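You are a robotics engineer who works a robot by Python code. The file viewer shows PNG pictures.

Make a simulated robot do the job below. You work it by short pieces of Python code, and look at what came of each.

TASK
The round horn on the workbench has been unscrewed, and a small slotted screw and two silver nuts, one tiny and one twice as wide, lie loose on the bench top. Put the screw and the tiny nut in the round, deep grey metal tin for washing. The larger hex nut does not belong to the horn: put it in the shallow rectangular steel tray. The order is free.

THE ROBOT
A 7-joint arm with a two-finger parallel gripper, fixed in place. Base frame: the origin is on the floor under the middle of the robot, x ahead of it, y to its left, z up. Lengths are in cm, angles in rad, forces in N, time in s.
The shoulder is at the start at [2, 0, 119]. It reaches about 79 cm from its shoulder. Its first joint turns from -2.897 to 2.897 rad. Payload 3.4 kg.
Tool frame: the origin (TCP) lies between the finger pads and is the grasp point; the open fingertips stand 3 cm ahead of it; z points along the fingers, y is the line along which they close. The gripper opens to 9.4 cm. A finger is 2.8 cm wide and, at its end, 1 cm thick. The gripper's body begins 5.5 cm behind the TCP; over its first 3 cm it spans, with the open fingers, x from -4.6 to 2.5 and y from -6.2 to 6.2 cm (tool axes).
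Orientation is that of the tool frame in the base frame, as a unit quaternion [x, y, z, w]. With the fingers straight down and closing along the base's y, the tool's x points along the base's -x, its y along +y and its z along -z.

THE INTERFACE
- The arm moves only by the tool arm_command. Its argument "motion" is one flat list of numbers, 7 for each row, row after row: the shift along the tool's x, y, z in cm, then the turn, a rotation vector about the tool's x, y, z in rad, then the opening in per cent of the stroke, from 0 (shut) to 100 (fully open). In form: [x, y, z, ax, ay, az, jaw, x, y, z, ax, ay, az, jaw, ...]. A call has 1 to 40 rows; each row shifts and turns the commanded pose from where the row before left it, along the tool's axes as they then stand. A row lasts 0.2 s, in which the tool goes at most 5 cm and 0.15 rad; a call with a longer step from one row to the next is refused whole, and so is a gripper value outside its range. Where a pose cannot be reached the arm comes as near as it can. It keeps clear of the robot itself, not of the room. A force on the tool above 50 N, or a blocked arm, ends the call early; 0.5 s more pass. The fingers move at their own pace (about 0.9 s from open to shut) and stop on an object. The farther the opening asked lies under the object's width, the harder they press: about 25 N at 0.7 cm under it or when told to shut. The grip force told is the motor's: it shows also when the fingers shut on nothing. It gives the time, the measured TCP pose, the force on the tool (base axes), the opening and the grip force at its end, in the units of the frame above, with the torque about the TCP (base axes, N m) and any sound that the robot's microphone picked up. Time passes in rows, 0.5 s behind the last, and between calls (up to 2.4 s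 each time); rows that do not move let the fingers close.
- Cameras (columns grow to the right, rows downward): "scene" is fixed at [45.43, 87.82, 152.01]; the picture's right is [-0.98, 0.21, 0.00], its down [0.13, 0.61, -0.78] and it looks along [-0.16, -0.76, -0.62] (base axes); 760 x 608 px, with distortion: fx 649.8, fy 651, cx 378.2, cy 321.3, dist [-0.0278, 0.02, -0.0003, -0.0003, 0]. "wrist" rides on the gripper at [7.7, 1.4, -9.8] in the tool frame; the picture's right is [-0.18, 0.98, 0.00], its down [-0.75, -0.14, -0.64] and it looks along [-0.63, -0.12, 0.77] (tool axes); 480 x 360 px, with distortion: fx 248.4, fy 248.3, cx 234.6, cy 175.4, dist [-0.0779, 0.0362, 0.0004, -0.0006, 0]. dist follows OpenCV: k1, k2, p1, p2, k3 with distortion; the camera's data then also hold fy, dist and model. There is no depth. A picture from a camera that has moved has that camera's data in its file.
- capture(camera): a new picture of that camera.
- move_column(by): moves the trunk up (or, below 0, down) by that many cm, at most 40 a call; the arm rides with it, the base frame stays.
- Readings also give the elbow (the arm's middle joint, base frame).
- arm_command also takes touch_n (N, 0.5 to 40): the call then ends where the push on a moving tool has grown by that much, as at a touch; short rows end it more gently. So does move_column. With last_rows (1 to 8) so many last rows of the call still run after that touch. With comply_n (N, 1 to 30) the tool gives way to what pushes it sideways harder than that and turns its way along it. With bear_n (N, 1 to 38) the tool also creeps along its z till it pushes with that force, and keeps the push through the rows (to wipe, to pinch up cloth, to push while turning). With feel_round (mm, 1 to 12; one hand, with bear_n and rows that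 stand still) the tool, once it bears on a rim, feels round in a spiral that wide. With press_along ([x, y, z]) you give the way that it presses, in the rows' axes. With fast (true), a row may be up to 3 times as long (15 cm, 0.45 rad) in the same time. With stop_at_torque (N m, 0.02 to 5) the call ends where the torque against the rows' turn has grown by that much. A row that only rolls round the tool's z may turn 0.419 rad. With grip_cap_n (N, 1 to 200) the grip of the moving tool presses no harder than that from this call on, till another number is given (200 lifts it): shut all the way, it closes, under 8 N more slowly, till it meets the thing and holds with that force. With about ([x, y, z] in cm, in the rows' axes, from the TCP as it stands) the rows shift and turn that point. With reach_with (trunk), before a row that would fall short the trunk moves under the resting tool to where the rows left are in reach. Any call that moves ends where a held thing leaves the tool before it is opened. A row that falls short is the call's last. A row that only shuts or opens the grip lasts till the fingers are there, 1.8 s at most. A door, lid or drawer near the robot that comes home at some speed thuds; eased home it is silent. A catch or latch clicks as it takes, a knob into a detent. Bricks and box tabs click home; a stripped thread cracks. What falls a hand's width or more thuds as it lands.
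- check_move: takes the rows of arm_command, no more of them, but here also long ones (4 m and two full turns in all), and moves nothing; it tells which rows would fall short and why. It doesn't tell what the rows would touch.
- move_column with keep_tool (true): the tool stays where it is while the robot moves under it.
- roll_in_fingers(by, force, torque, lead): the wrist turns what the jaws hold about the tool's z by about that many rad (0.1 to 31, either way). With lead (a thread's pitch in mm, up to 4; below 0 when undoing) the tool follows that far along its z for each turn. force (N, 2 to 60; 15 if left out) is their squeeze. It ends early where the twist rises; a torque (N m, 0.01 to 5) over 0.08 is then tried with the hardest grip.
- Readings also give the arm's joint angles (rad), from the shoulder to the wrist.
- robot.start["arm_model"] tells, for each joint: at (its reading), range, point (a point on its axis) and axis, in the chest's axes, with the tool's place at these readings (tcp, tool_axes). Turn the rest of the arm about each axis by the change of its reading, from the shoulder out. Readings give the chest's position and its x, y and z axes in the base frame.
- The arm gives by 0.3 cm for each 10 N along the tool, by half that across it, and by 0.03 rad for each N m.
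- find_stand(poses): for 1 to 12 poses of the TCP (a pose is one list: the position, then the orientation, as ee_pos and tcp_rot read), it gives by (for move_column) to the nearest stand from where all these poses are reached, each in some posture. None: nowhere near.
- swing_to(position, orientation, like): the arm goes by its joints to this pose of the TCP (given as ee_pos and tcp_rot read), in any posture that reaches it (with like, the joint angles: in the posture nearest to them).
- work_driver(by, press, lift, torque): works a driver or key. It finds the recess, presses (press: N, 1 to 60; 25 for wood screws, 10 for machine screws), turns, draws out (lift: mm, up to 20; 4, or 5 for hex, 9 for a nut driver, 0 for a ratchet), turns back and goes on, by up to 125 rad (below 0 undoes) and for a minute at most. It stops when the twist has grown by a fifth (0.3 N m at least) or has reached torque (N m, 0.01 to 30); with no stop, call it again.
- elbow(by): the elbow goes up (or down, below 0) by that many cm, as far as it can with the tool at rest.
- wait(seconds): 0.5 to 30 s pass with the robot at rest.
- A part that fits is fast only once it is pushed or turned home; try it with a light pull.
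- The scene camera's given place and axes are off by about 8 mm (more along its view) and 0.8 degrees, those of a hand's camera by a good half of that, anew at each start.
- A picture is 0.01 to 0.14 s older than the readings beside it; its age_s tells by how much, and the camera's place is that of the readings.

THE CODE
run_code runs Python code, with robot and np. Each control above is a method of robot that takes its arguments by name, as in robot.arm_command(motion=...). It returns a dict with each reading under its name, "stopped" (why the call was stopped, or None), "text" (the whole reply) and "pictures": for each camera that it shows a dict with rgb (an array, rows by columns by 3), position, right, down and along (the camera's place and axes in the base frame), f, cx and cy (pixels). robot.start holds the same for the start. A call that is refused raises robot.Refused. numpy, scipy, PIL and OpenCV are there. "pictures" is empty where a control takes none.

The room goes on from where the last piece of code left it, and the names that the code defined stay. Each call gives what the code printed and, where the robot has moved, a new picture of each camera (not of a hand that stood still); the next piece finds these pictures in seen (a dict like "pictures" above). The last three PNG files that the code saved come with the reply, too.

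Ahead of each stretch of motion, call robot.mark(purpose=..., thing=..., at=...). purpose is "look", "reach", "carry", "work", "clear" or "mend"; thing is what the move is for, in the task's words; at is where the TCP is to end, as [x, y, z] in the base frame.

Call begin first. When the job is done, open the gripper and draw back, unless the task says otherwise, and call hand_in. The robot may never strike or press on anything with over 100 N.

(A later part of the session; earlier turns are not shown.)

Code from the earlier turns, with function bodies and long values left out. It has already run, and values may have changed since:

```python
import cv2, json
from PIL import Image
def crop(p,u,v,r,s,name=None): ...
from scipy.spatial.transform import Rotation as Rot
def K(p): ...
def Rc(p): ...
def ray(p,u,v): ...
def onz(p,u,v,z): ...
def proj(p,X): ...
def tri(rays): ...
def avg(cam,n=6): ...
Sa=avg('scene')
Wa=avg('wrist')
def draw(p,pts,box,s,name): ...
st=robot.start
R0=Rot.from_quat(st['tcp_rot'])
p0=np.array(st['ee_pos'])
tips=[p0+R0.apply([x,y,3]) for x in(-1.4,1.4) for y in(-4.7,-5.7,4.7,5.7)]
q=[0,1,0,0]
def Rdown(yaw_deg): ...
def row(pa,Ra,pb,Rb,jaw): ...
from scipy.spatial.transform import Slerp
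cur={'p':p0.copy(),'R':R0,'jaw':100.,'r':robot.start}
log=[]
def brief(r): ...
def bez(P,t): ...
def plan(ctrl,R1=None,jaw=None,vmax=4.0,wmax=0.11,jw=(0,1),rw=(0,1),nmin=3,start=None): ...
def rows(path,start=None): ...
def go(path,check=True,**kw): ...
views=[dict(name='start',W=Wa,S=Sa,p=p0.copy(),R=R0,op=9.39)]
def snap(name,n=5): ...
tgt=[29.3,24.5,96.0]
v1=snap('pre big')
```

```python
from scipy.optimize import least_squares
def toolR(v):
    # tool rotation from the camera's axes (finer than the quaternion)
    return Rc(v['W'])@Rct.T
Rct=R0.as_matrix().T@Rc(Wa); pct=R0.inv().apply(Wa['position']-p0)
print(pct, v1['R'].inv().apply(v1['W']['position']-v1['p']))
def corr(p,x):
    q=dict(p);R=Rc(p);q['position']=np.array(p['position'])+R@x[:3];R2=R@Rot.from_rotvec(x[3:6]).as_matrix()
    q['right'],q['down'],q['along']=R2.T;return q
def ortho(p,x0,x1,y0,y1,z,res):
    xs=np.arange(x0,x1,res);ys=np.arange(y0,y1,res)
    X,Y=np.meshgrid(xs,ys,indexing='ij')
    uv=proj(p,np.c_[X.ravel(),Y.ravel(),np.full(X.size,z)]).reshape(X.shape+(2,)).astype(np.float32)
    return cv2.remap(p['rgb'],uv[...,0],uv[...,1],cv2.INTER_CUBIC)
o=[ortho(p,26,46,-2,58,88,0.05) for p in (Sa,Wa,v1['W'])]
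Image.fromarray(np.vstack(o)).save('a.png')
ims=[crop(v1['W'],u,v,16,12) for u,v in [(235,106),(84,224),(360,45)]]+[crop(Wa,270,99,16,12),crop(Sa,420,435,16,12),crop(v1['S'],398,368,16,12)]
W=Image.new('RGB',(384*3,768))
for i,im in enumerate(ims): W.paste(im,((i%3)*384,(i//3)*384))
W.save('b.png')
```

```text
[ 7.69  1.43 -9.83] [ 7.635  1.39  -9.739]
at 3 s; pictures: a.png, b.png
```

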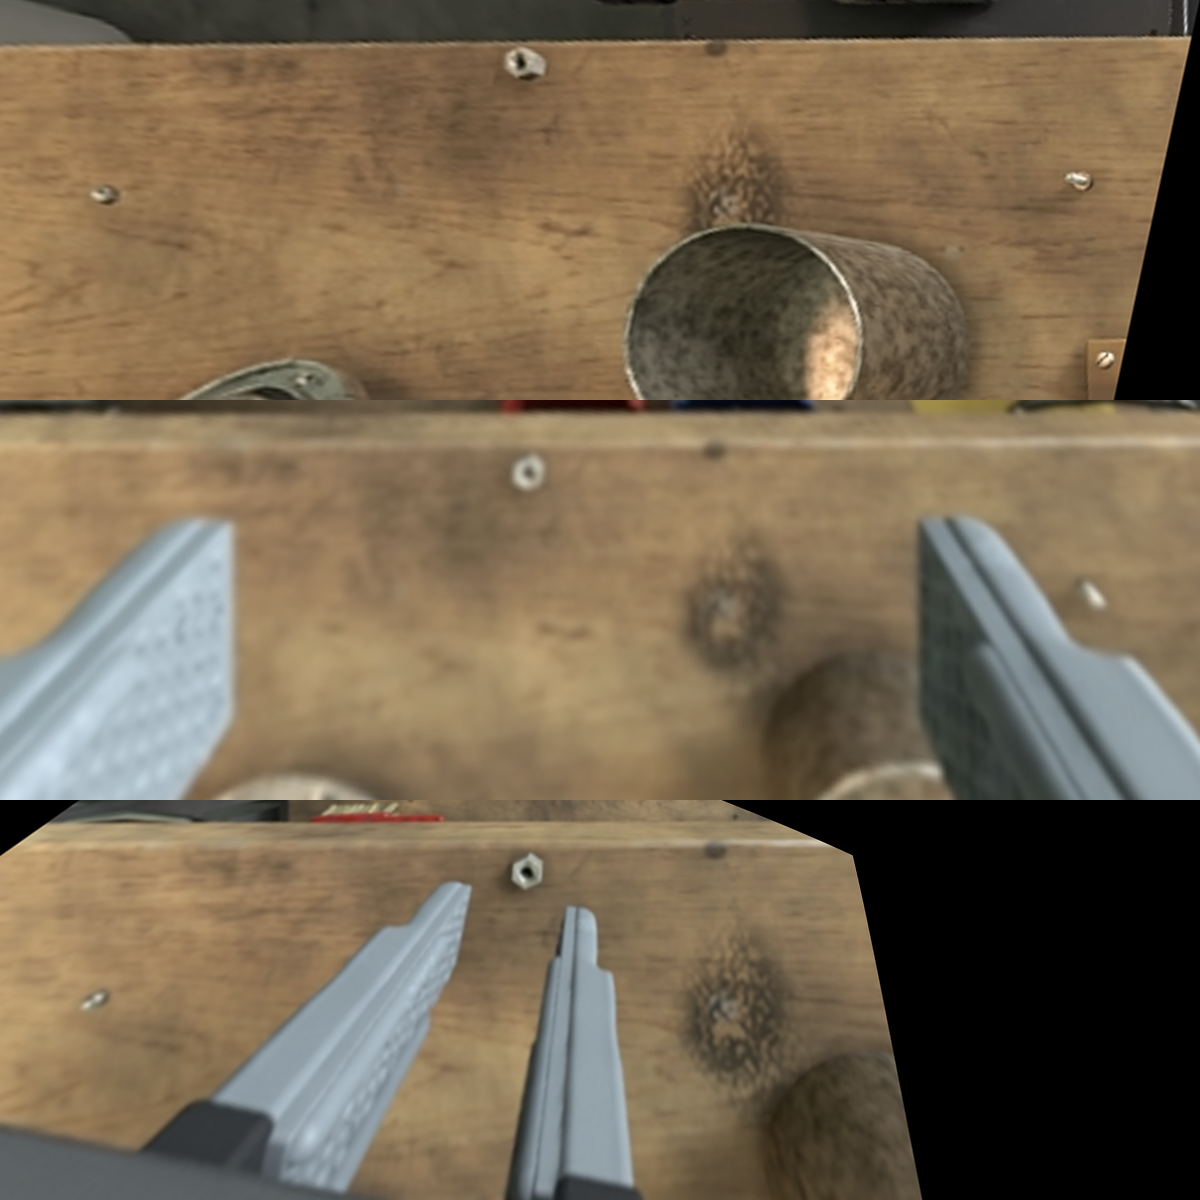

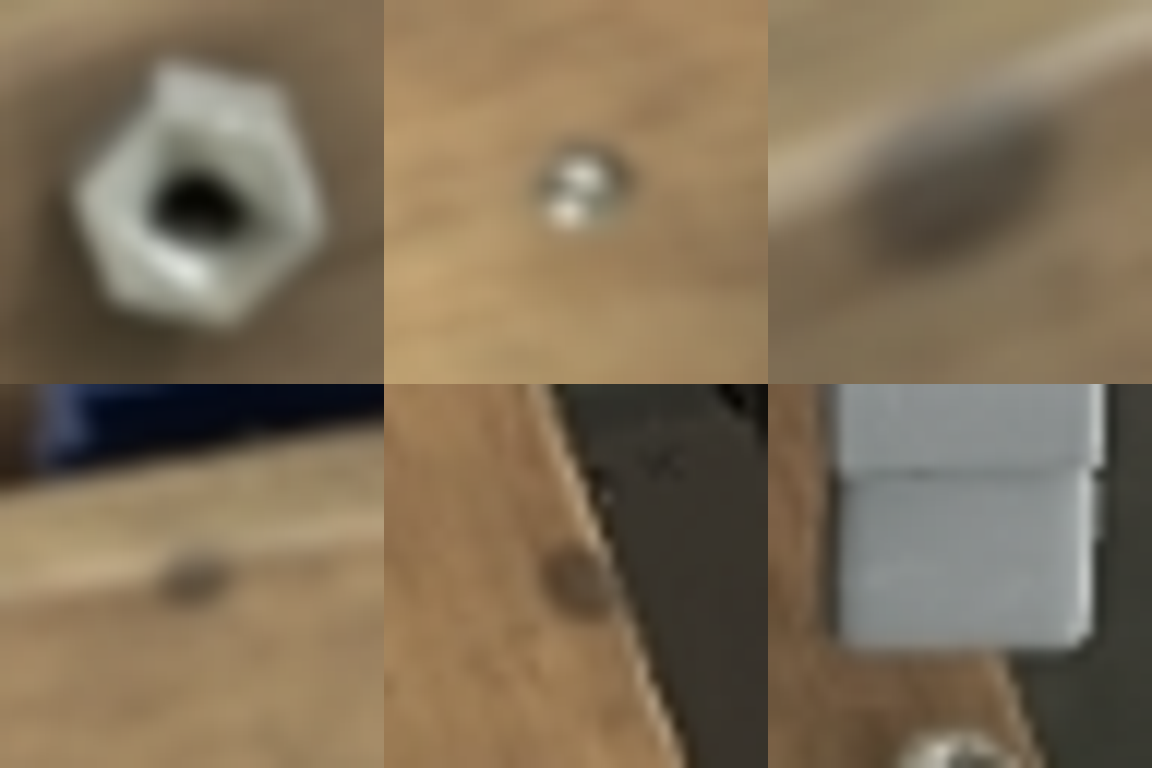

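```python
c=robot.capture(camera='wrist');print(c['text'])
def tool_of(p):
    R=Rc(p)@Rct.T; return np.array(p['position'])-R@pct,Rot.from_matrix(R)
print(tool_of(c['pictures']['wrist'])[0], tool_of(v1['W'])[0])
def hp(im,s1,s2):
    g=np.log(cv2.cvtColor(im,cv2.COLOR_RGB2GRAY).astype(np.float32)+10)
    return cv2.GaussianBlur(g,(0,0),s1)-cv2.GaussianBlur(g,(0,0),s2)
def match(pa,pb,x,y,z=88,h=1.6,srch=0.9,res=0.05,s1=2.5):
    # patch of pa centred at x,y searched in pb; returns pixel in pa, pixel in pb, score
    H=h+srch+.5
    a=hp(ortho(pa,x-H,x+H,y-H,y+H,z,res),s1,12);b=hp(ortho(pb,x-H,x+H,y-H,y+H,z,res),s1,12)
    m=int(round((srch+.5)/res));k=int(round(.5/res))
    cc=cv2.matchTemplate(b[k:-k,k:-k],a[m:-m,m:-m],cv2.TM_CCOEFF_NORMED)
    i,j=np.unravel_index(cc.argmax(),cc.shape)
    if i in(0,cc.shape[0]-1) or j in(0,cc.shape[1]-1): return None
    di=.5*(cc[i-1,j]-cc[i+1,j])/(cc[i-1,j]-2*cc[i,j]+cc[i+1,j]);dj=.5*(cc[i,j-1]-cc[i,j+1])/(cc[i,j-1]-2*cc[i,j]+cc[i,j+1])
    d=(np.array([i+di,j+dj])-(m-k))*res
    return proj(pa,np.array([x,y,z]))[0],proj(pb,np.array([x+d[0],y+d[1],z]))[0],cc[i,j],d
def woodok(p,x,y,h=2.0,z=88):
    o=ortho(p,x-h,x+h,y-h,y+h,z,.1).astype(float)
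    uv=proj(p,np.array([x,y,z]))[0]; o_,d_=ray(p,*uv); X=np.array([x,y,z])-o_
    if np.linalg.norm(np.cross(X/np.linalg.norm(X),d_))>0.01: return False
    return ((o[...,0]>o[...,2]*1.3)&(o[...,0]>45)).mean()>0.985
def matches(pa,pb,thr=0.75):
    out=[]
    for x in np.arange(30.6,62,2.5):
        for y in np.arange(-25,60,2.5):
            if np.hypot(x-43.3,y-39)<10.5 or np.hypot(x-49,y-11)<11 or np.hypot(x-35,y-52)<3 or np.hypot(x-29.3,y-24.5)<3.3 or np.hypot(x-35.8,y-3.2)<3 or (x>41 and y>50) or (x>46 and y<-2) or (x>36 and y<-22): continue
            if woodok(pa,x,y) and woodok(pb,x,y):
                m=match(pa,pb,x,y)
                if m and m[2]>thr: out.append(m)
    return out
M={}
M[('S',0)]=matches(Sa,Wa);M[('S',1)]=matches(Sa,v1['W']);M[(0,1)]=matches(Wa,v1['W'])
for k,m in M.items(): print(k,len(m),np.mean([a[3] for a in m],0),np.std([a[3] for a in m],0))
fobs=[(0,1,-1,100+218/4-.5,80+228/4-.5),(0,-1,-1,100+284/4-.5,80+370/4-.5),(0,1,1,100+903/4-.5,80+110/4-.5),(0,-1,1,100+897/4-.5,80+278/4-.5),
      (1,1,-1,160+330/7-.5,60+467/7-.5),(1,1,1,160+751/7-.5,60+400/7-.5),(1,-1,-1,160+411/7-.5,60+740/7-.5)]
sobs=[(0,[-1.4,-4.77,3],465+220/7-.5,90+570/7-.5),(0,[1.4,-4.77,3],465+380/7-.5,90+553/7-.5)]
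def cam(k,x): return corr(Sa,x[6:12]) if k=='S' else corr(views[k]['W'],x[:6])
zobs=[]
def resid(x):
    r=list(x[:3]/.4)+list(x[3:6]/.007)+list(x[6:9]/.8)+list(x[9:12]/.012)+[x[13]/.15,x[14]/.08,x[15]/.1]
    for (a,b),m in M.items():
        A,B=cam(a,x),cam(b,x)
        for ua,ub,s,d in m: r+=list((onz(A,*ua,x[12])-onz(B,*ub,x[12]))[:2]/.08)
    for k,sx,sy,u,v in fobs:
        p,R=tool_of(views[k]['W']);X=p+R.apply([sx*(1.4+x[14]),sy*(views[k]['op']/2+x[13]),3+x[15]])
        r+=list((proj(cam(k,x),X)[0]-[u,v])/.7)
    for k,T,u,v in sobs:
        p,R=tool_of(views[k]['W']);r+=list((proj(cam('S',x),p+R.apply(T))[0]-[u,v])/1.5)
    for zz in zobs: r.append((zz-3-x[15]-x[12])/.04)
    return np.array(r)
x0=np.zeros(16);x0[12]=88
sol=least_squares(resid,x0,loss='soft_l1');cal=sol.x
print(cal,np.sqrt(np.diag(np.linalg.inv(sol.jac.T@sol.jac))),np.sqrt(np.mean(sol.fun**2)),sol.fun[-18:])
```

```text
taken
[29.291 24.463 96.095] [29.291 24.463 96.095]
('S', 0) 120 [ 0.023 -0.184] [0.107 0.077]
('S', 1) 31 [ 0.084 -0.402] [0.05  0.238]
(0, 1) 21 [ 0.086 -0.331] [0.096 0.308]
[-0.319 -0.274  0.444  0.002 -0.002  0.002 -0.134  0.036  1.573  0.001
  0.004  0.007 87.904  0.093 -0.036 -0.04 ] [0.022 0.06  0.097 0.001 0.001 0.002 0.263 0.11  0.127 0.001 0.003 0.002
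 0.101 0.029 0.021 0.095] 0.4079714504823267 [ 0.349 -0.703  0.12   0.368 -0.063 -0.009 -0.314  0.194  0.057  0.697
  0.258 -0.266 -0.478 -0.276 -0.197 -0.043  0.376 -0.041]
at 3 s; pictures: none, as the robot has not moved
```

```python
zt=cal[12]
W1=cam(1,cal);Sc=cam('S',cal)
def cp(u0,v0,r,s,a,b): return (u0-r+a/s-.5,v0-r+b/s-.5)
top=[cp(235,106,16,12,*ab) for ab in [(75,195),(113,303),(235,330),(330,222)]]
bot=[cp(235,106,16,12,*ab) for ab in [(160,62),(283,85)]]
def hexres(x):
    r=[]
    for k,uv in zip((0,1,2,3),top):
        a=x[2]+k*np.pi/3;r+=list(proj(W1,np.array([x[0]+x[3]*np.cos(a),x[1]+x[3]*np.sin(a),zt+x[4]]))[0]-uv)
    for k,uv in zip((5,4),bot):
        a=x[2]+k*np.pi/3;r+=list(proj(W1,np.array([x[0]+x[3]*np.cos(a),x[1]+x[3]*np.sin(a),zt]))[0]-uv)
    return r
print([onz(W1,*uv,zt+.65) for uv in top])
s=least_squares(hexres,[29.3,24.3,-1.0,.75,.65]);print(s.x,np.degrees(s.x[2]),s.fun)
big=s.x
print('tiny',tri([ray(W1,*cp(84,224,16,12,580-384,190)),ray(Sc,*cp(328,302,12,16,206,212))]))
print('big',tri([ray(W1,*cp(235,106,16,12,200,200)),ray(Sc,*cp(397,386,12,16,585-384,190))]))
W0=cam(0,cal)
print('screw tip',tri([ray(W0,*cp(368,118,12,16,615-384,600-384)),ray(Sc,*cp(404,572,12,16,965-768,118))]))
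print('screw head',tri([ray(W0,*cp(368,118,12,16,572-384,560-384)),ray(Sc,*cp(404,572,12,16,963-768,220))]))
o=[ortho(p,big[0]-2,big[0]+2,big[1]-2,big[1]+2,zt+.65,0.01) for p in (Sc,W0,W1)]
Image.fromarray(np.hstack(o)).save('a.png')
```

```text
[array([28.69 , 23.541, 88.554]), array([29.427, 23.469, 88.554]), array([29.882, 24.093, 88.554]), array([29.437, 24.892, 88.554])]
[29.139 24.164 -2.144  0.79   0.503] -122.86412729545549 [-0.34  -0.408  0.331 -0.029  0.601 -0.538 -0.261  0.983 -0.362  0.013
  0.051 -0.028]
tiny (array([35.329,  3.304, 88.151]), [np.float64(0.0023362391900113378), np.float64(0.0023362391900108304)])
big (array([29.102, 24.19 , 88.264]), [np.float64(0.029573946235423438), np.float64(0.0295739462354321)])
screw tip (array([34.981, 51.55 , 89.365]), [np.float64(0.09117791566915978), np.float64(0.09117791566914993)])
screw head (array([35.009, 51.555, 88.191]), [np.float64(0.0484684610724646), np.float64(0.048468461072451396)])
at 3 s; pictures: a.png
```

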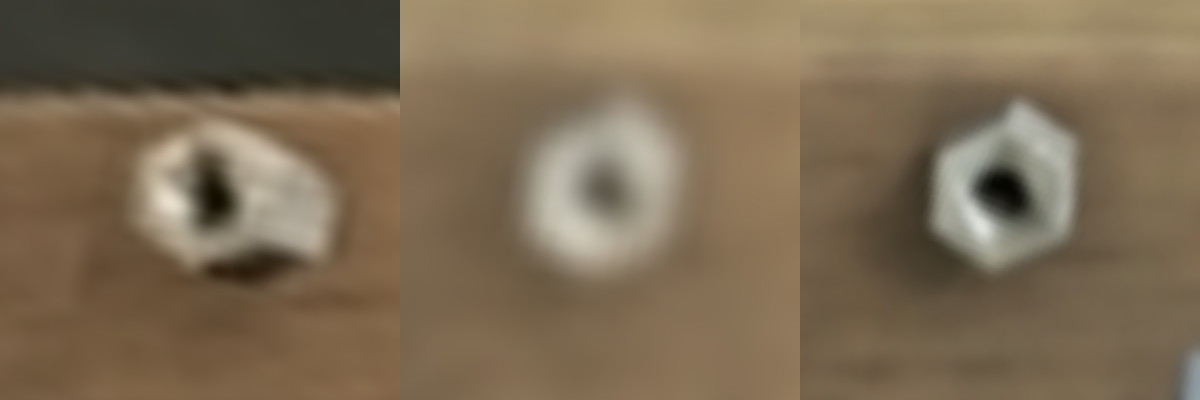

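```python
def sync():
    p,R=tool_of(robot.capture(camera='wrist')['pictures']['wrist']);cur.update(p=p,R=R);return p
def snap(name,n=5):
    W=avg('wrist',n);p,R=tool_of(W);cur.update(p=p,R=R)
    v=dict(name=name,W=W,S=avg('scene',n),p=p,R=R,op=cur['r']['opening']);views.append(v);print('view',len(views)-1,p);return v
def show(v,extra=[],box=(170,80,310,200),s=8,sr=30):
    Wk=corr(v['W'],cal[:6]);Sk=corr(v['S'],cal[6:12])
    pts=np.array([v['p']+v['R'].apply([x,y*(v['op']/2+cal[13]),3]) for x in(-1.4,1.4) for y in(-1,1)]+list(extra))
    draw(Wk,proj(Wk,pts),box,s,'a.png')
    u,w=proj(Sk,v['p']+v['R'].apply([0,0,3]))[0].astype(int)
    draw(Sk,[],(u-sr,w-sr,u+sr,w+sr),360//sr,'b.png')
sync()
robot.mark(purpose='reach',thing='larger hex nut',at=[29.15,24.16,91.03])
r=go(plan([[29.15,24.16,95],[29.15,24.16,93.5],[29.15,24.16,91.03]],Rdown(-4),jaw=27,vmax=0.8,rw=(0,.7),jw=(0,.7)),touch_n=3)
v2=snap('at big');show(v2,[[29.13,24.16,zt+.65]])
```

```text
{'stopped': None, 'clock': 5.8, 'ee_pos': [29.17, 24.1, 91.06], 'tcp_rot': [0.036, 0.999, 0.0, -0.002], 'contact_force': [-0.2, -0.7, -0.1], 'wrist_torque': [0.01, -0.03, 0.05], 'opening': 2.47, 'grasp_force': 0.1, 'joint angles': [-0.789, 0.911, -0.106, 2.03, -0.091, 0.204, 0.813], 'chest position': [0.16, 0.13, 118.97]}
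  > joints allow a turn about the tool's z of: [2.269, -3.84]
err [ 0.02 -0.06  0.03] [ 0.     0.004 -0.002] rows 9
view 2 [29.114 24.107 91.106]
at 6 s; pictures: scene, wrist, a.png, b.png
```

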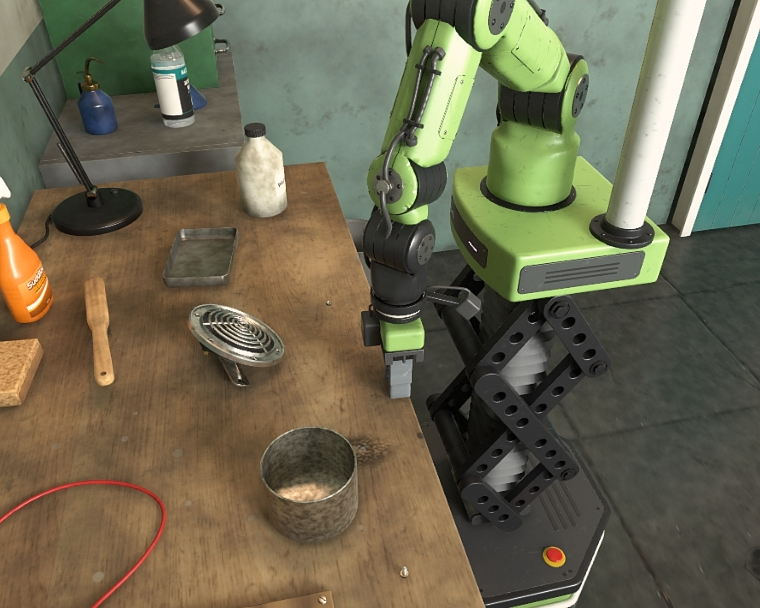

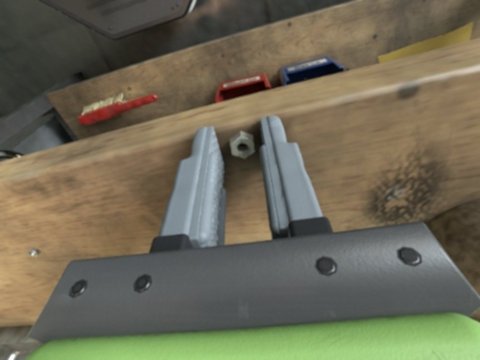

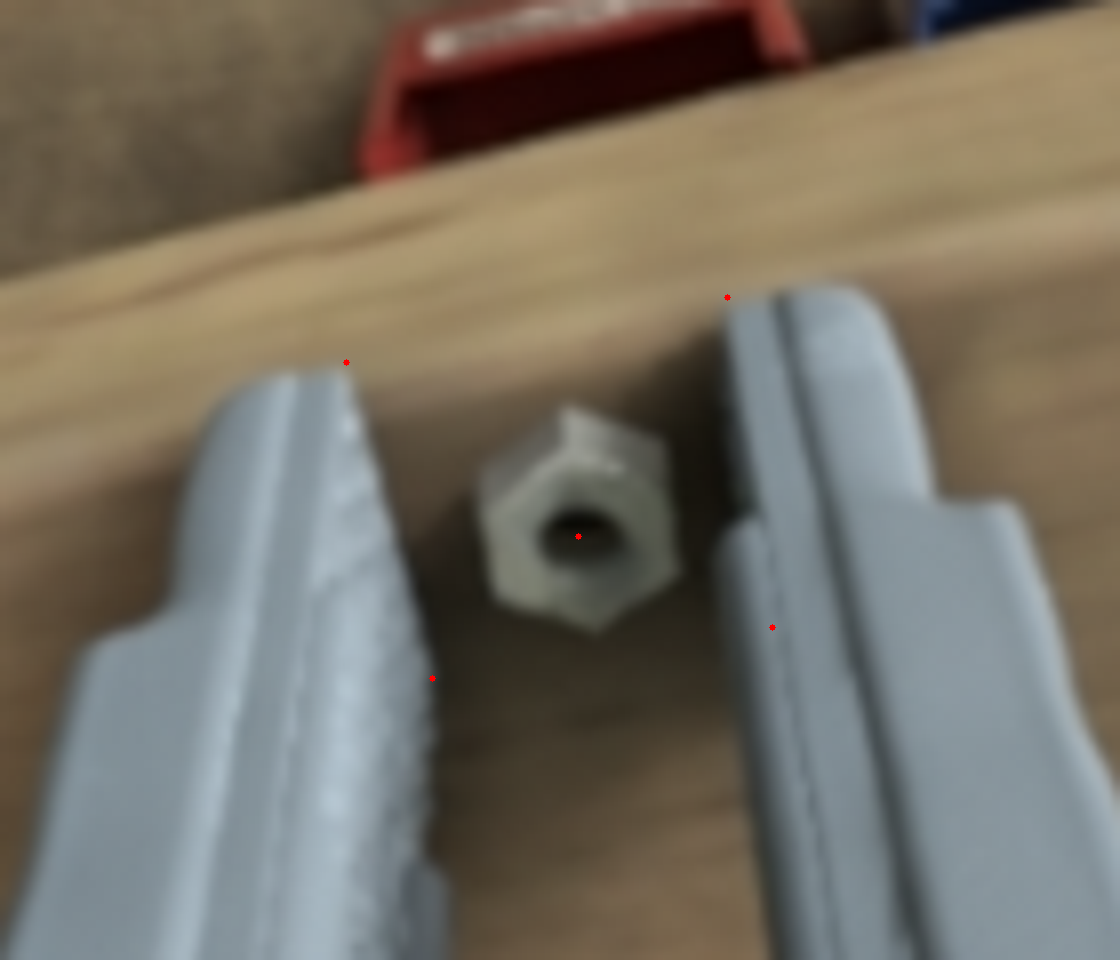

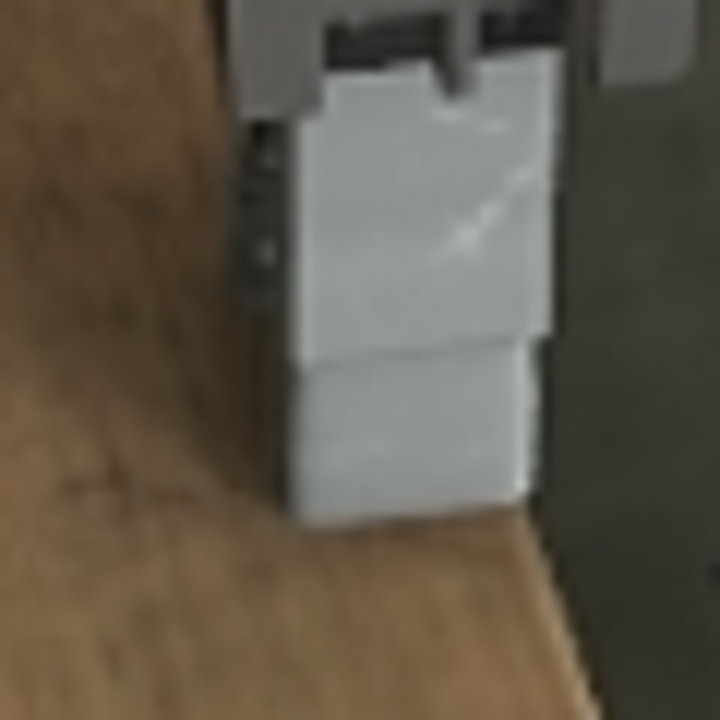

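```python
def jaw(j,**kw):
    r=robot.arm_command(motion=[0,0,0,0,0,0,j],**kw);cur.update(jaw=float(j),r=r);brief(r);return r
r=jaw(0,grip_cap_n=15)
v3=snap('grip big');show(v3,[[29.13,24.16,zt+.65]])
for h in (1.5,2,2.5):
    print(h,[onz(Sc,*uv,zt+h) for uv in [(180,229),(238.5,227),(228,276),(162,279)]])
draw(Sc,[],(150,210,300,400),6,'c.png')
print('horn',tri([ray(Sc,241.5,325),ray(W0,576/3-.33,634/3-.33)]))
```

```text
{'stopped': None, 'clock': 6.9, 'ee_pos': [29.17, 24.11, 91.05], 'tcp_rot': [0.036, 0.999, 0.002, 0.001], 'contact_force': [-0.1, -0.1, 0.4], 'wrist_torque': [0.02, 0.02, 0.0], 'opening': 1.26, 'grasp_force': 14.8, 'joint angles': [-0.787, 0.911, -0.106, 2.033, -0.091, 0.195, 0.813], 'chest position': [0.16, 0.12, 118.97]}
  > mean force: [0.07, -0.02, -0.05]
  > joints allow a turn about the tool's z of: [2.269, -3.84]
view 3 [29.208 24.046 91.092]
1.5 [array([ 58.855, -23.601,  89.404]), array([ 48.187, -21.886,  89.404]), array([50.717, -6.065, 89.404]), array([61.494, -7.623, 89.404])]
2 [array([ 58.745, -22.706,  89.904]), array([ 48.164, -21.005,  89.904]), array([50.674, -5.313, 89.904]), array([61.363, -6.858, 89.904])]
2.5 [array([ 58.635, -21.811,  90.404]), array([ 48.14 , -20.125,  90.404]), array([50.63 , -4.561, 90.404]), array([61.231, -6.093, 90.404])]
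horn (array([48.953, 12.901, 93.523]), [np.float64(0.023399096294643915), np.float64(0.02339909629463149)])
at 7 s; pictures: scene, wrist, a.png, b.png, c.png
```

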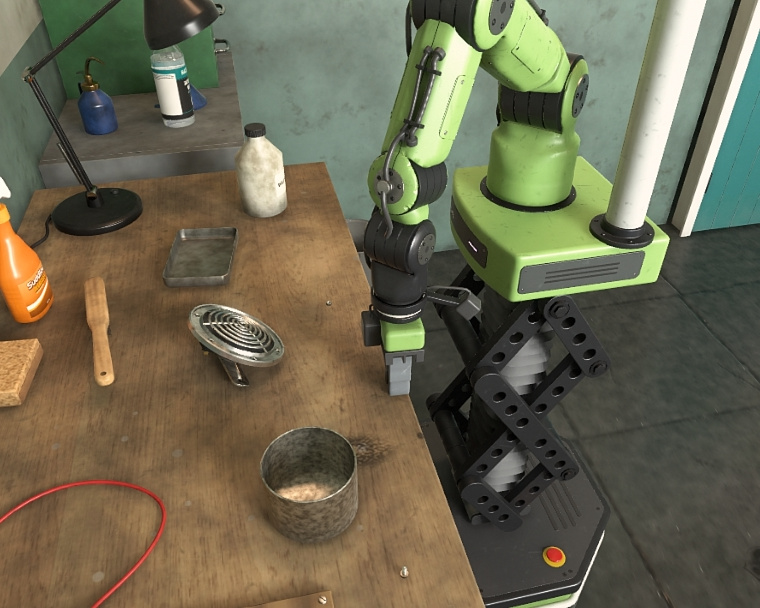

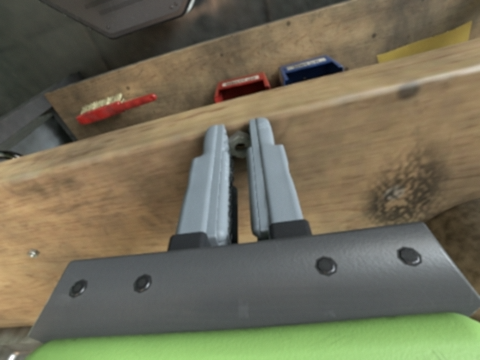

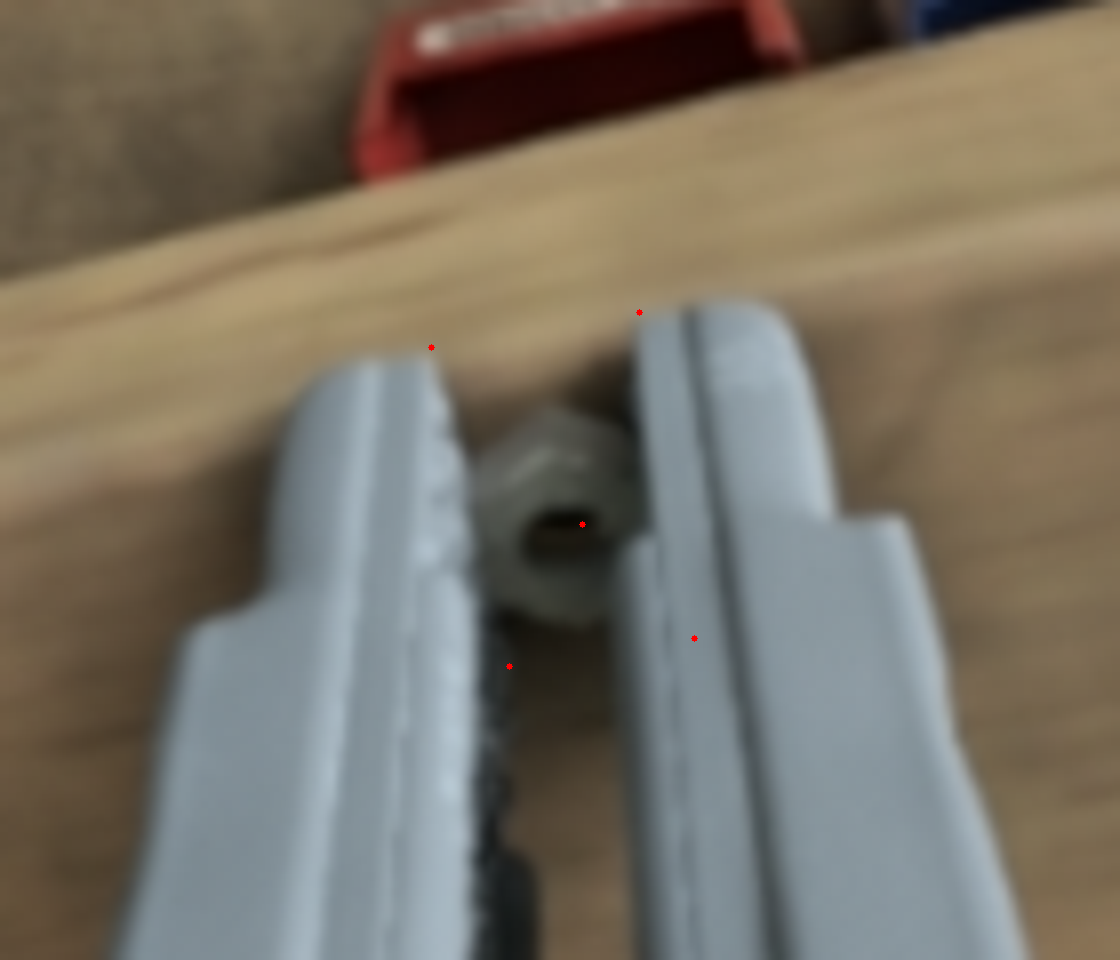

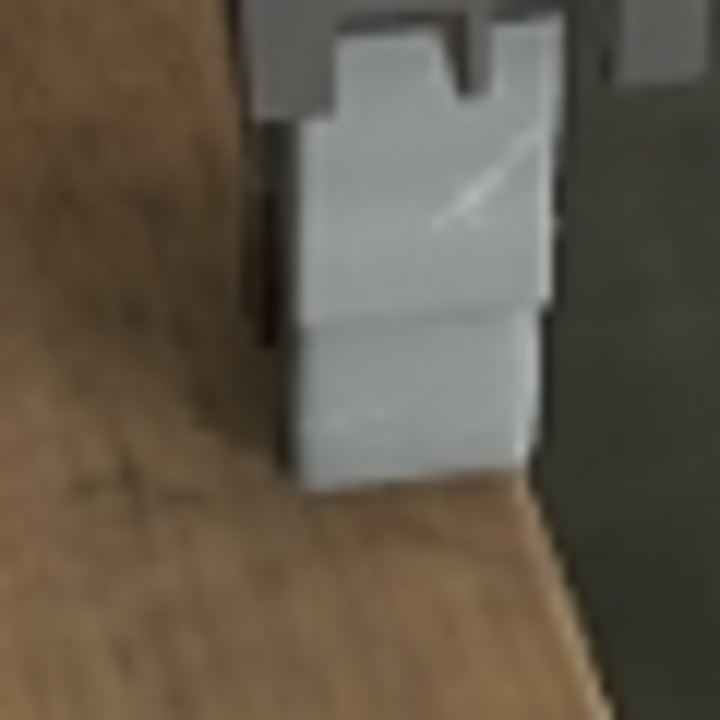

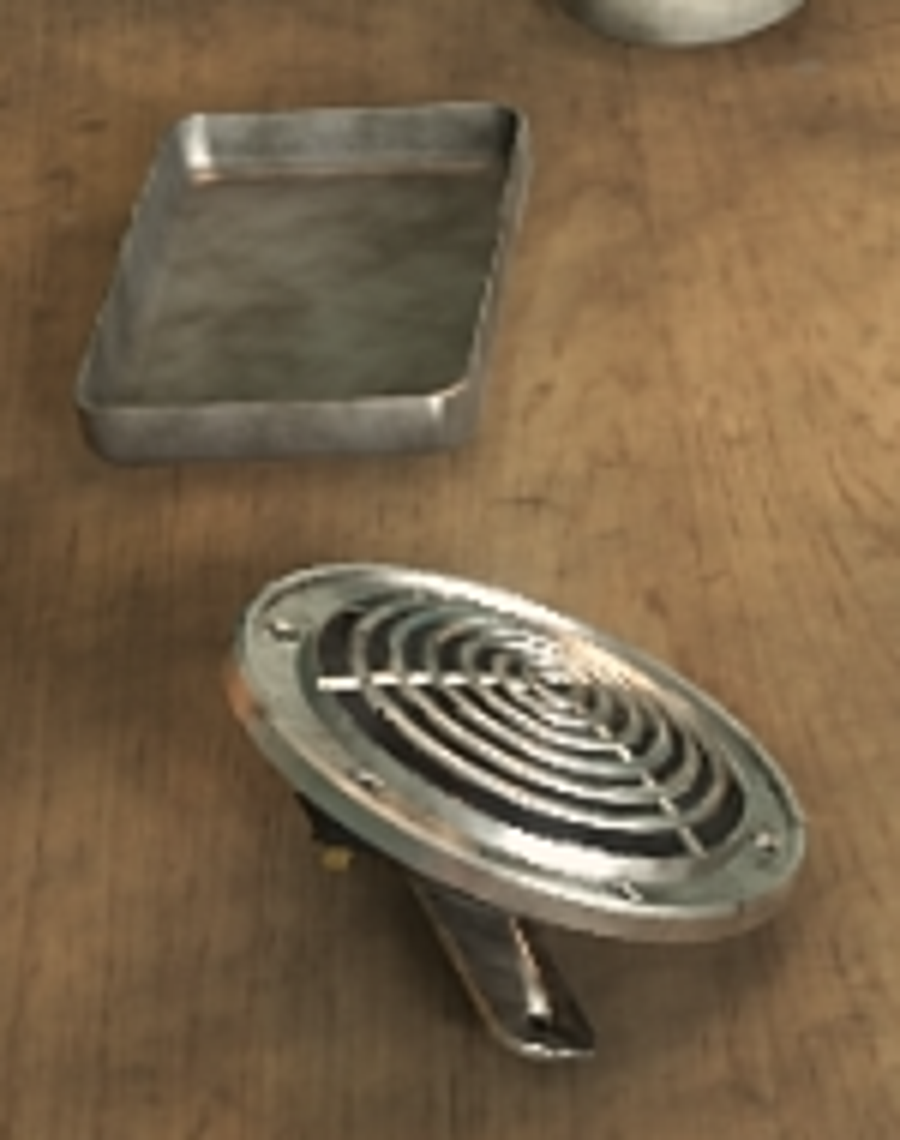

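```python
path=plan([[29.2,24.05,101],[32,14,98],[40,-9,96],[54.3,-12,97],[54.3,-12,92.8]],Rdown(-4))
shade=np.array([(146,42),(155,50),(175,46),(195,36),(212,24),(220,12)])
for p,R,j in path:
    w=p+[0,0,20.5];uv=proj(Sc,w)[0];d=(w-Sc['position'])@Sc['along']
    print(p,'horn',round(np.hypot(p[0]-49.3,p[1]-12.9),1),'shade gap cm',round(np.linalg.norm(shade-uv,axis=1).min()*d/650,1))
print(robot.check_move(motion=rows(path+[(np.array([54.3,-12,91.]),Rdown(-4),0)]))['text'])
draw(Sc,[],(0,0,260,250),4,'c.png')
```

```text
[29.22  23.999 92.097] horn 22.9 shade gap cm 31.9
[29.463 23.175 94.679] horn 22.3 shade gap cm 29.3
[30.414 20.292 96.774] horn 20.3 shade gap cm 26.3
[31.754 16.724 97.51 ] horn 18.0 shade gap cm 24.1
[33.268 13.149 97.694] horn 16.0 shade gap cm 22.1
[34.935  9.636 97.643] horn 14.7 shade gap cm 20.4
[36.758  6.205 97.473] horn 14.2 shade gap cm 18.6
[38.748  2.872 97.236] horn 14.6 shade gap cm 17.0
[40.92  -0.341 96.954] horn 15.7 shade gap cm 15.4
[43.295 -3.402 96.633] horn 17.4 shade gap cm 13.7
[45.9   -6.264 96.257] horn 19.5 shade gap cm 12.2
[48.767 -8.843 95.769] horn 21.7 shade gap cm 10.9
[ 51.799 -10.913  95.005] horn 23.9 shade gap cm 10.2
[ 53.971 -11.906  93.725] horn 25.2 shade gap cm 11.0
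[ 54.3 -12.   92.8] horn 25.4 shade gap cm 11.9
every row is in reach
at 7 s; pictures: scene, wrist, c.png
```

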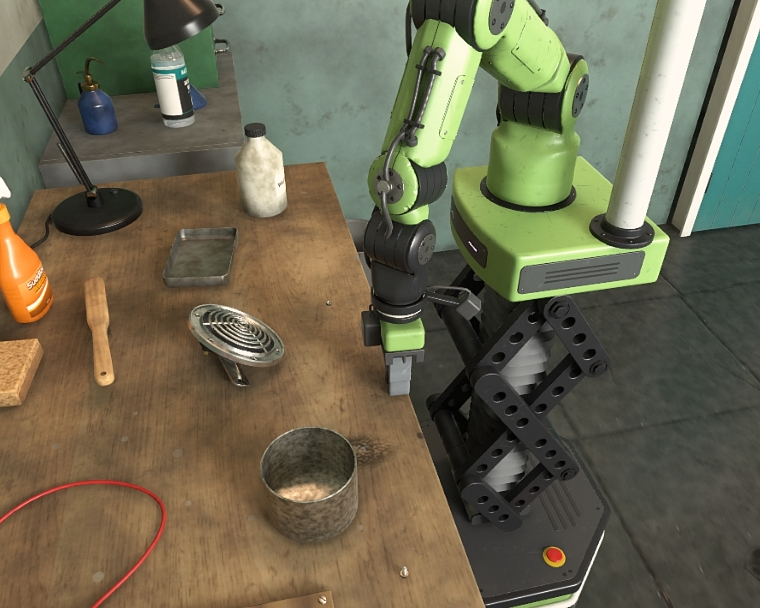

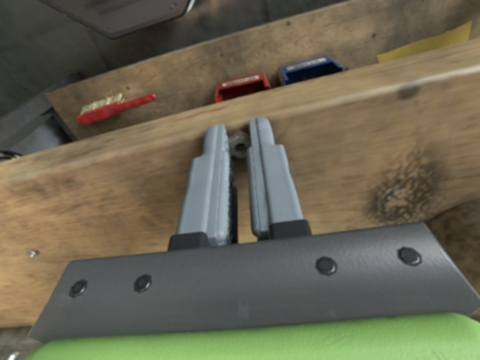

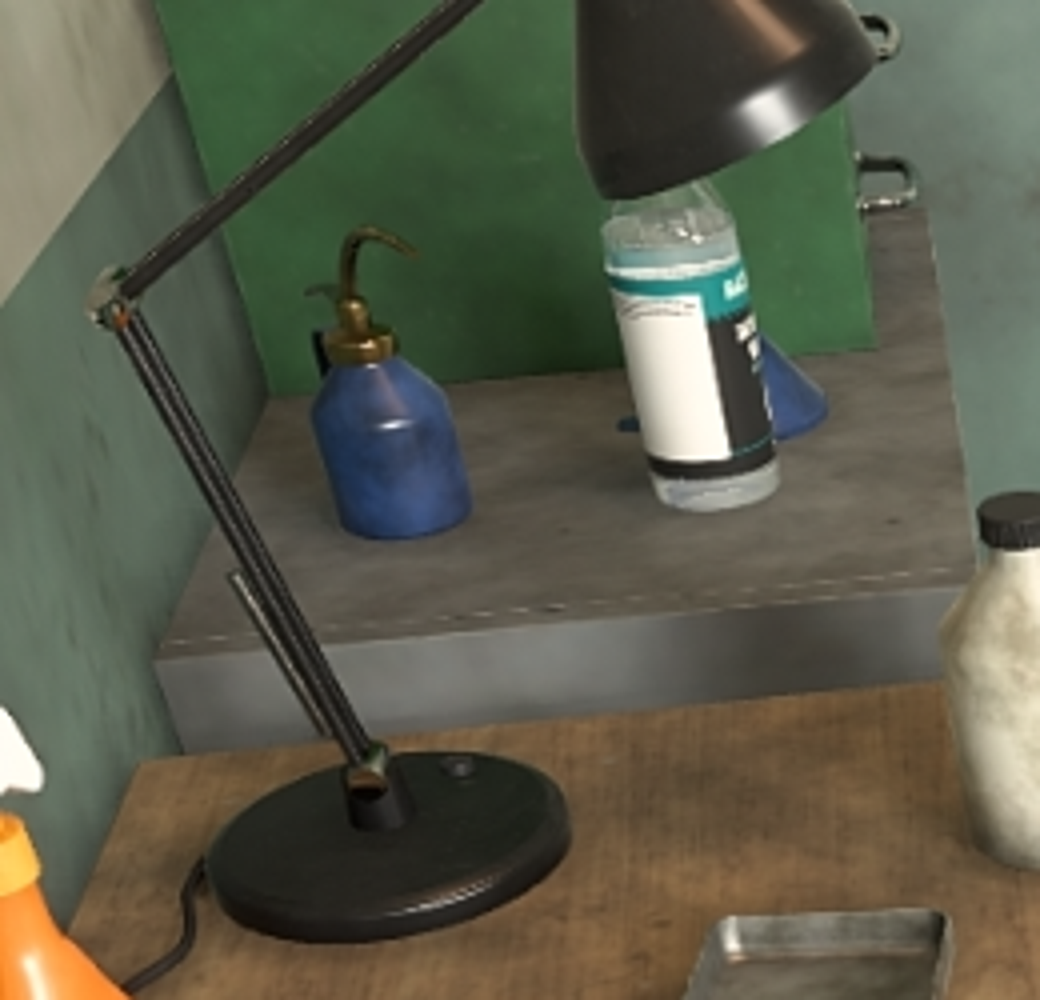

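```python
robot.mark(purpose='carry',thing='larger hex nut',at=[54.3,-12.3,91.3])
r=go(plan([[29.2,24.05,101],[32,14,98],[40,-9,96],[54.3,-12.3,97.5],[54.3,-12.3,92.5]],Rdown(-4)))
v4=snap('over tray');show(v4,[],sr=60)
```

```text
{'stopped': None, 'clock': 10.4, 'ee_pos': [54.2, -12.42, 92.69], 'tcp_rot': [0.037, 0.999, -0.001, 0.001], 'contact_force': [0.7, -1.3, 0.5], 'wrist_torque': [0.01, 0.01, -0.01], 'opening': 1.26, 'grasp_force': 13.7, 'joint angles': [0.168, 1.237, -0.281, 1.019, -0.408, 0.852, 0.127], 'chest position': [0.25, 0.04, 118.94]}
  > joints allow a turn about the tool's z of: [4.189, -3.84]
err [-0.1  -0.12  0.19] [-0.002 -0.002 -0.004] rows 15
view 4 [ 54.178 -12.51   92.47 ]
at 10 s; pictures: scene, wrist, a.png, b.png
```

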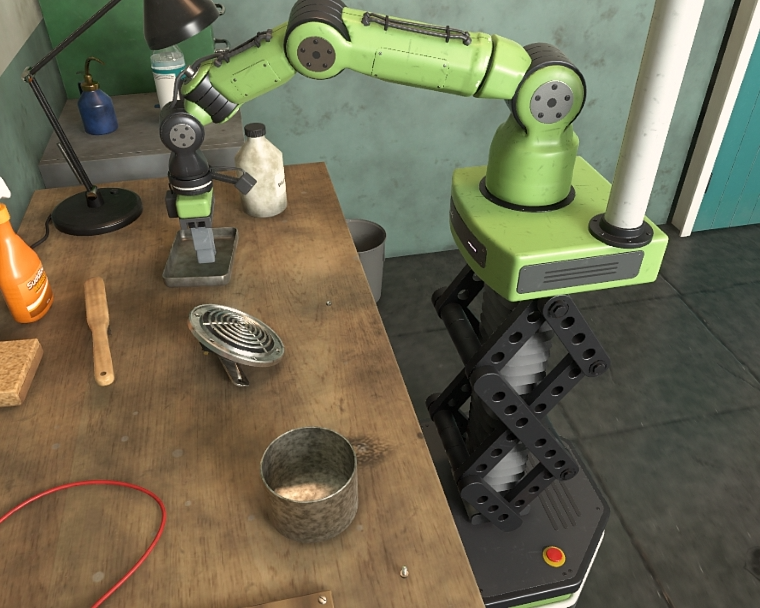

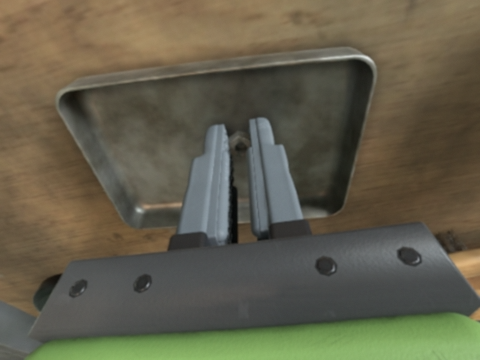

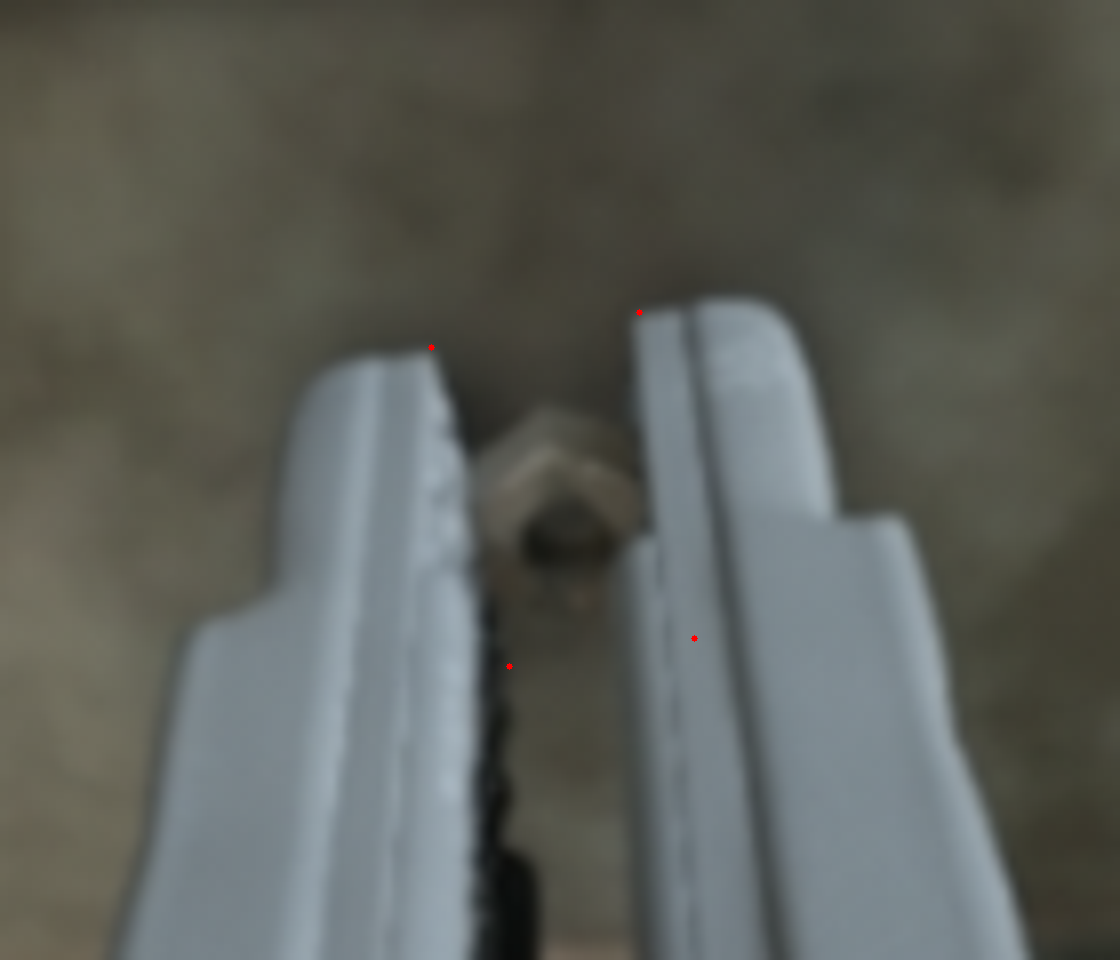

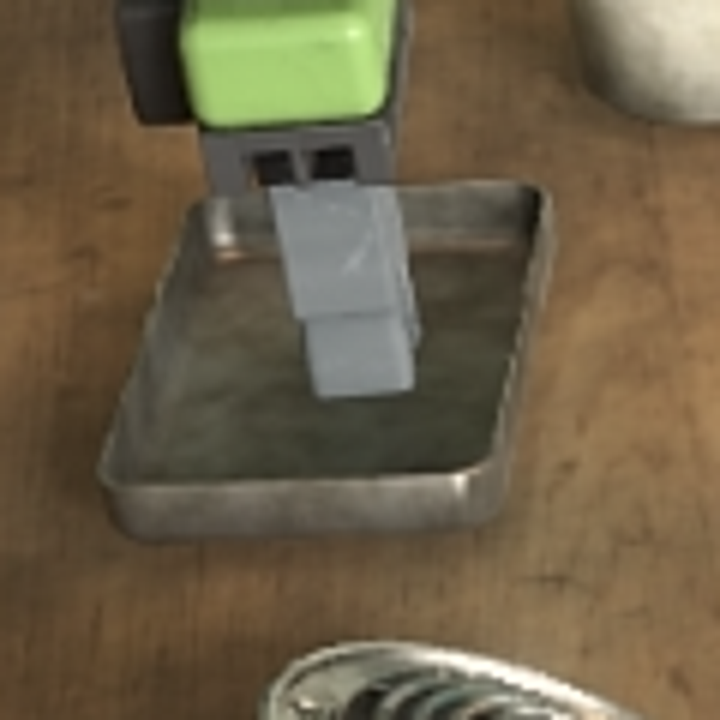

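```python
r=go(plan([[cur['p'][0],cur['p'][1],91.1]],vmax=0.3),touch_n=2.5)
sync();print(cur['p'])
# tiny nut's flats from the pictures so far
tiny=np.array([35.33,3.30])
o=[ortho(p,tiny[0]-1.2,tiny[0]+1.2,tiny[1]-1.2,tiny[1]+1.2,zt+.32,0.008) for p in (Sc,cam(1,cal),cam(2,cal),cam(3,cal))]
Image.fromarray(np.hstack(o)).save('a.png')
crop(v2['W'],34,252,12,24,'b.png')
```

```text
{'stopped': "stopped in row 7: the force on the tool changed by as much as was asked; the commanded pose now lies on the row's line, as far along as the tool got", 'clock': 12.4, 'ee_pos': [54.32, -12.3, 91.41], 'tcp_rot': [0.037, 0.999, -0.001, 0.001], 'contact_force': [-0.6, -0.5, 0.4], 'wrist_torque': [-0.01, -0.03, 0.04], 'opening': 1.26, 'grasp_force': 14.5, 'joint angles': [0.169, 1.267, -0.276, 0.997, -0.4, 0.845, 0.127], 'chest position': [0.24, 0.03, 118.94]}
  > joints allow a turn about the tool's z of: [4.189, -3.84]
  > stopped in row 7: the force on the tool changed by as much as was asked; the commanded pose now lies on the row's line, as far along as the tool got
err [0.142 0.21  0.31 ] [-0.001  0.002  0.   ] rows 7
[ 54.243 -12.436  91.407]
at 12 s; pictures: scene, wrist, a.png, b.png
```

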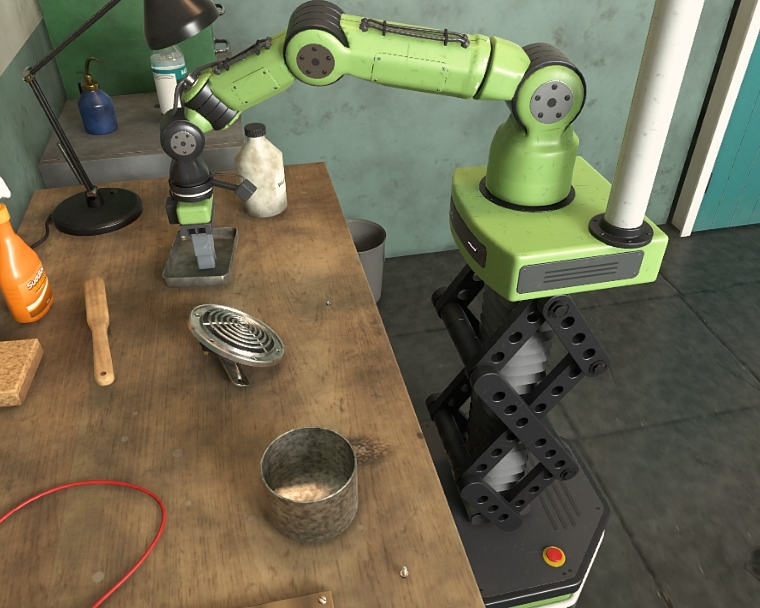

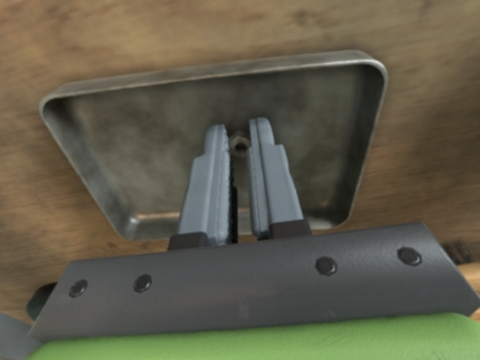

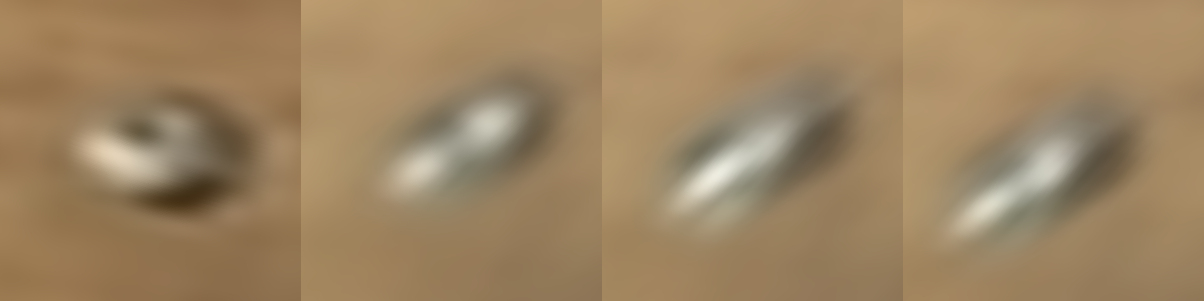

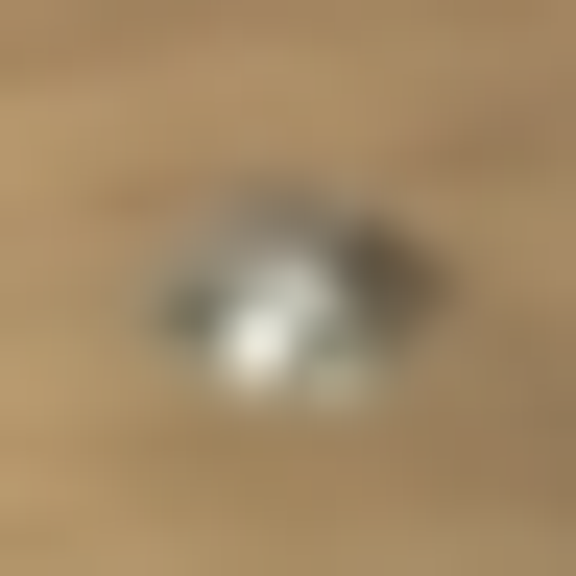

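```python
cur['p']=np.array([54.3,-12.33,91.41])
robot.mark(purpose='clear',thing='larger hex nut',at=[53.6,-11.7,95.3])
s1=dict(cur,jaw=25.)
path=[(cur['p'].copy(),cur['R'],25.)]+plan([[54.3,-12.33,94.3],[53.6,-11.7,95.3]],start=s1,vmax=1.6)
r=go(path)
v5=snap('left tray');show(v5,[],box=(130,30,350,200),s=5,sr=60)
if r and r['stopped'] is None and r['opening']>2:
    robot.mark(purpose='reach',thing='tiny nut',at=[35.33,3.3,91.0])
    r=go(plan([[50,-8.7,98],[37,1.9,98],[35.33,3.3,93.3]],Rdown(0),jaw=22))
    v6=snap('pre tiny')
    W6=corr(v6['W'],cal[:6])
    o=[ortho(W6,tiny[0]-1.2,tiny[0]+1.2,tiny[1]-1.2,tiny[1]+1.2,zt+.32,0.004)[:600,:600]]
    u,w=proj(W6,np.array([*tiny,zt+.3]))[0].round().astype(int);print(u,w)
    o.append(np.array(crop(W6,u,w,15,20)))
    Image.fromarray(np.hstack(o)).save('c.png')
```

```text
{'stopped': None, 'clock': 14.2, 'ee_pos': [53.48, -11.66, 95.3], 'tcp_rot': [0.036, 0.999, -0.002, 0.001], 'contact_force': [0.1, -0.1, 0.7], 'wrist_torque': [-0.02, 0.0, 0.01], 'opening': 2.31, 'grasp_force': 0.0, 'joint angles': [0.143, 1.15, -0.293, 1.107, -0.41, 0.853, 0.126], 'chest position': [0.24, 0.05, 118.94]}
  > joints allow a turn about the tool's z of: [4.363, -4.014]
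err [-0.12  0.04  0.  ] [-0.003  0.     0.002] rows 5
view 5 [ 53.672 -11.856  95.445]
{'stopped': None, 'clock': 16.4, 'ee_pos': [35.31, 3.6, 93.19], 'tcp_rot': [-0.001, 1.0, -0.002, 0.0], 'contact_force': [0.6, -0.5, 0.1], 'wrist_torque': [0.03, -0.02, 0.01], 'opening': 2.06, 'grasp_force': 0.0, 'joint angles': [-0.309, 0.84, -0.321, 2.171, -0.237, 0.152, 0.124], 'chest position': [0.21, 0.08, 118.98]}
  > joints allow a turn about the tool's z of: [2.793, -3.142]
err [-0.02  0.3  -0.11] [-0.004 -0.     0.002] rows 9
view 6 [35.422  3.445 93.171]
238 125
at 16 s; pictures: scene, wrist, a.png, b.png, c.png
```

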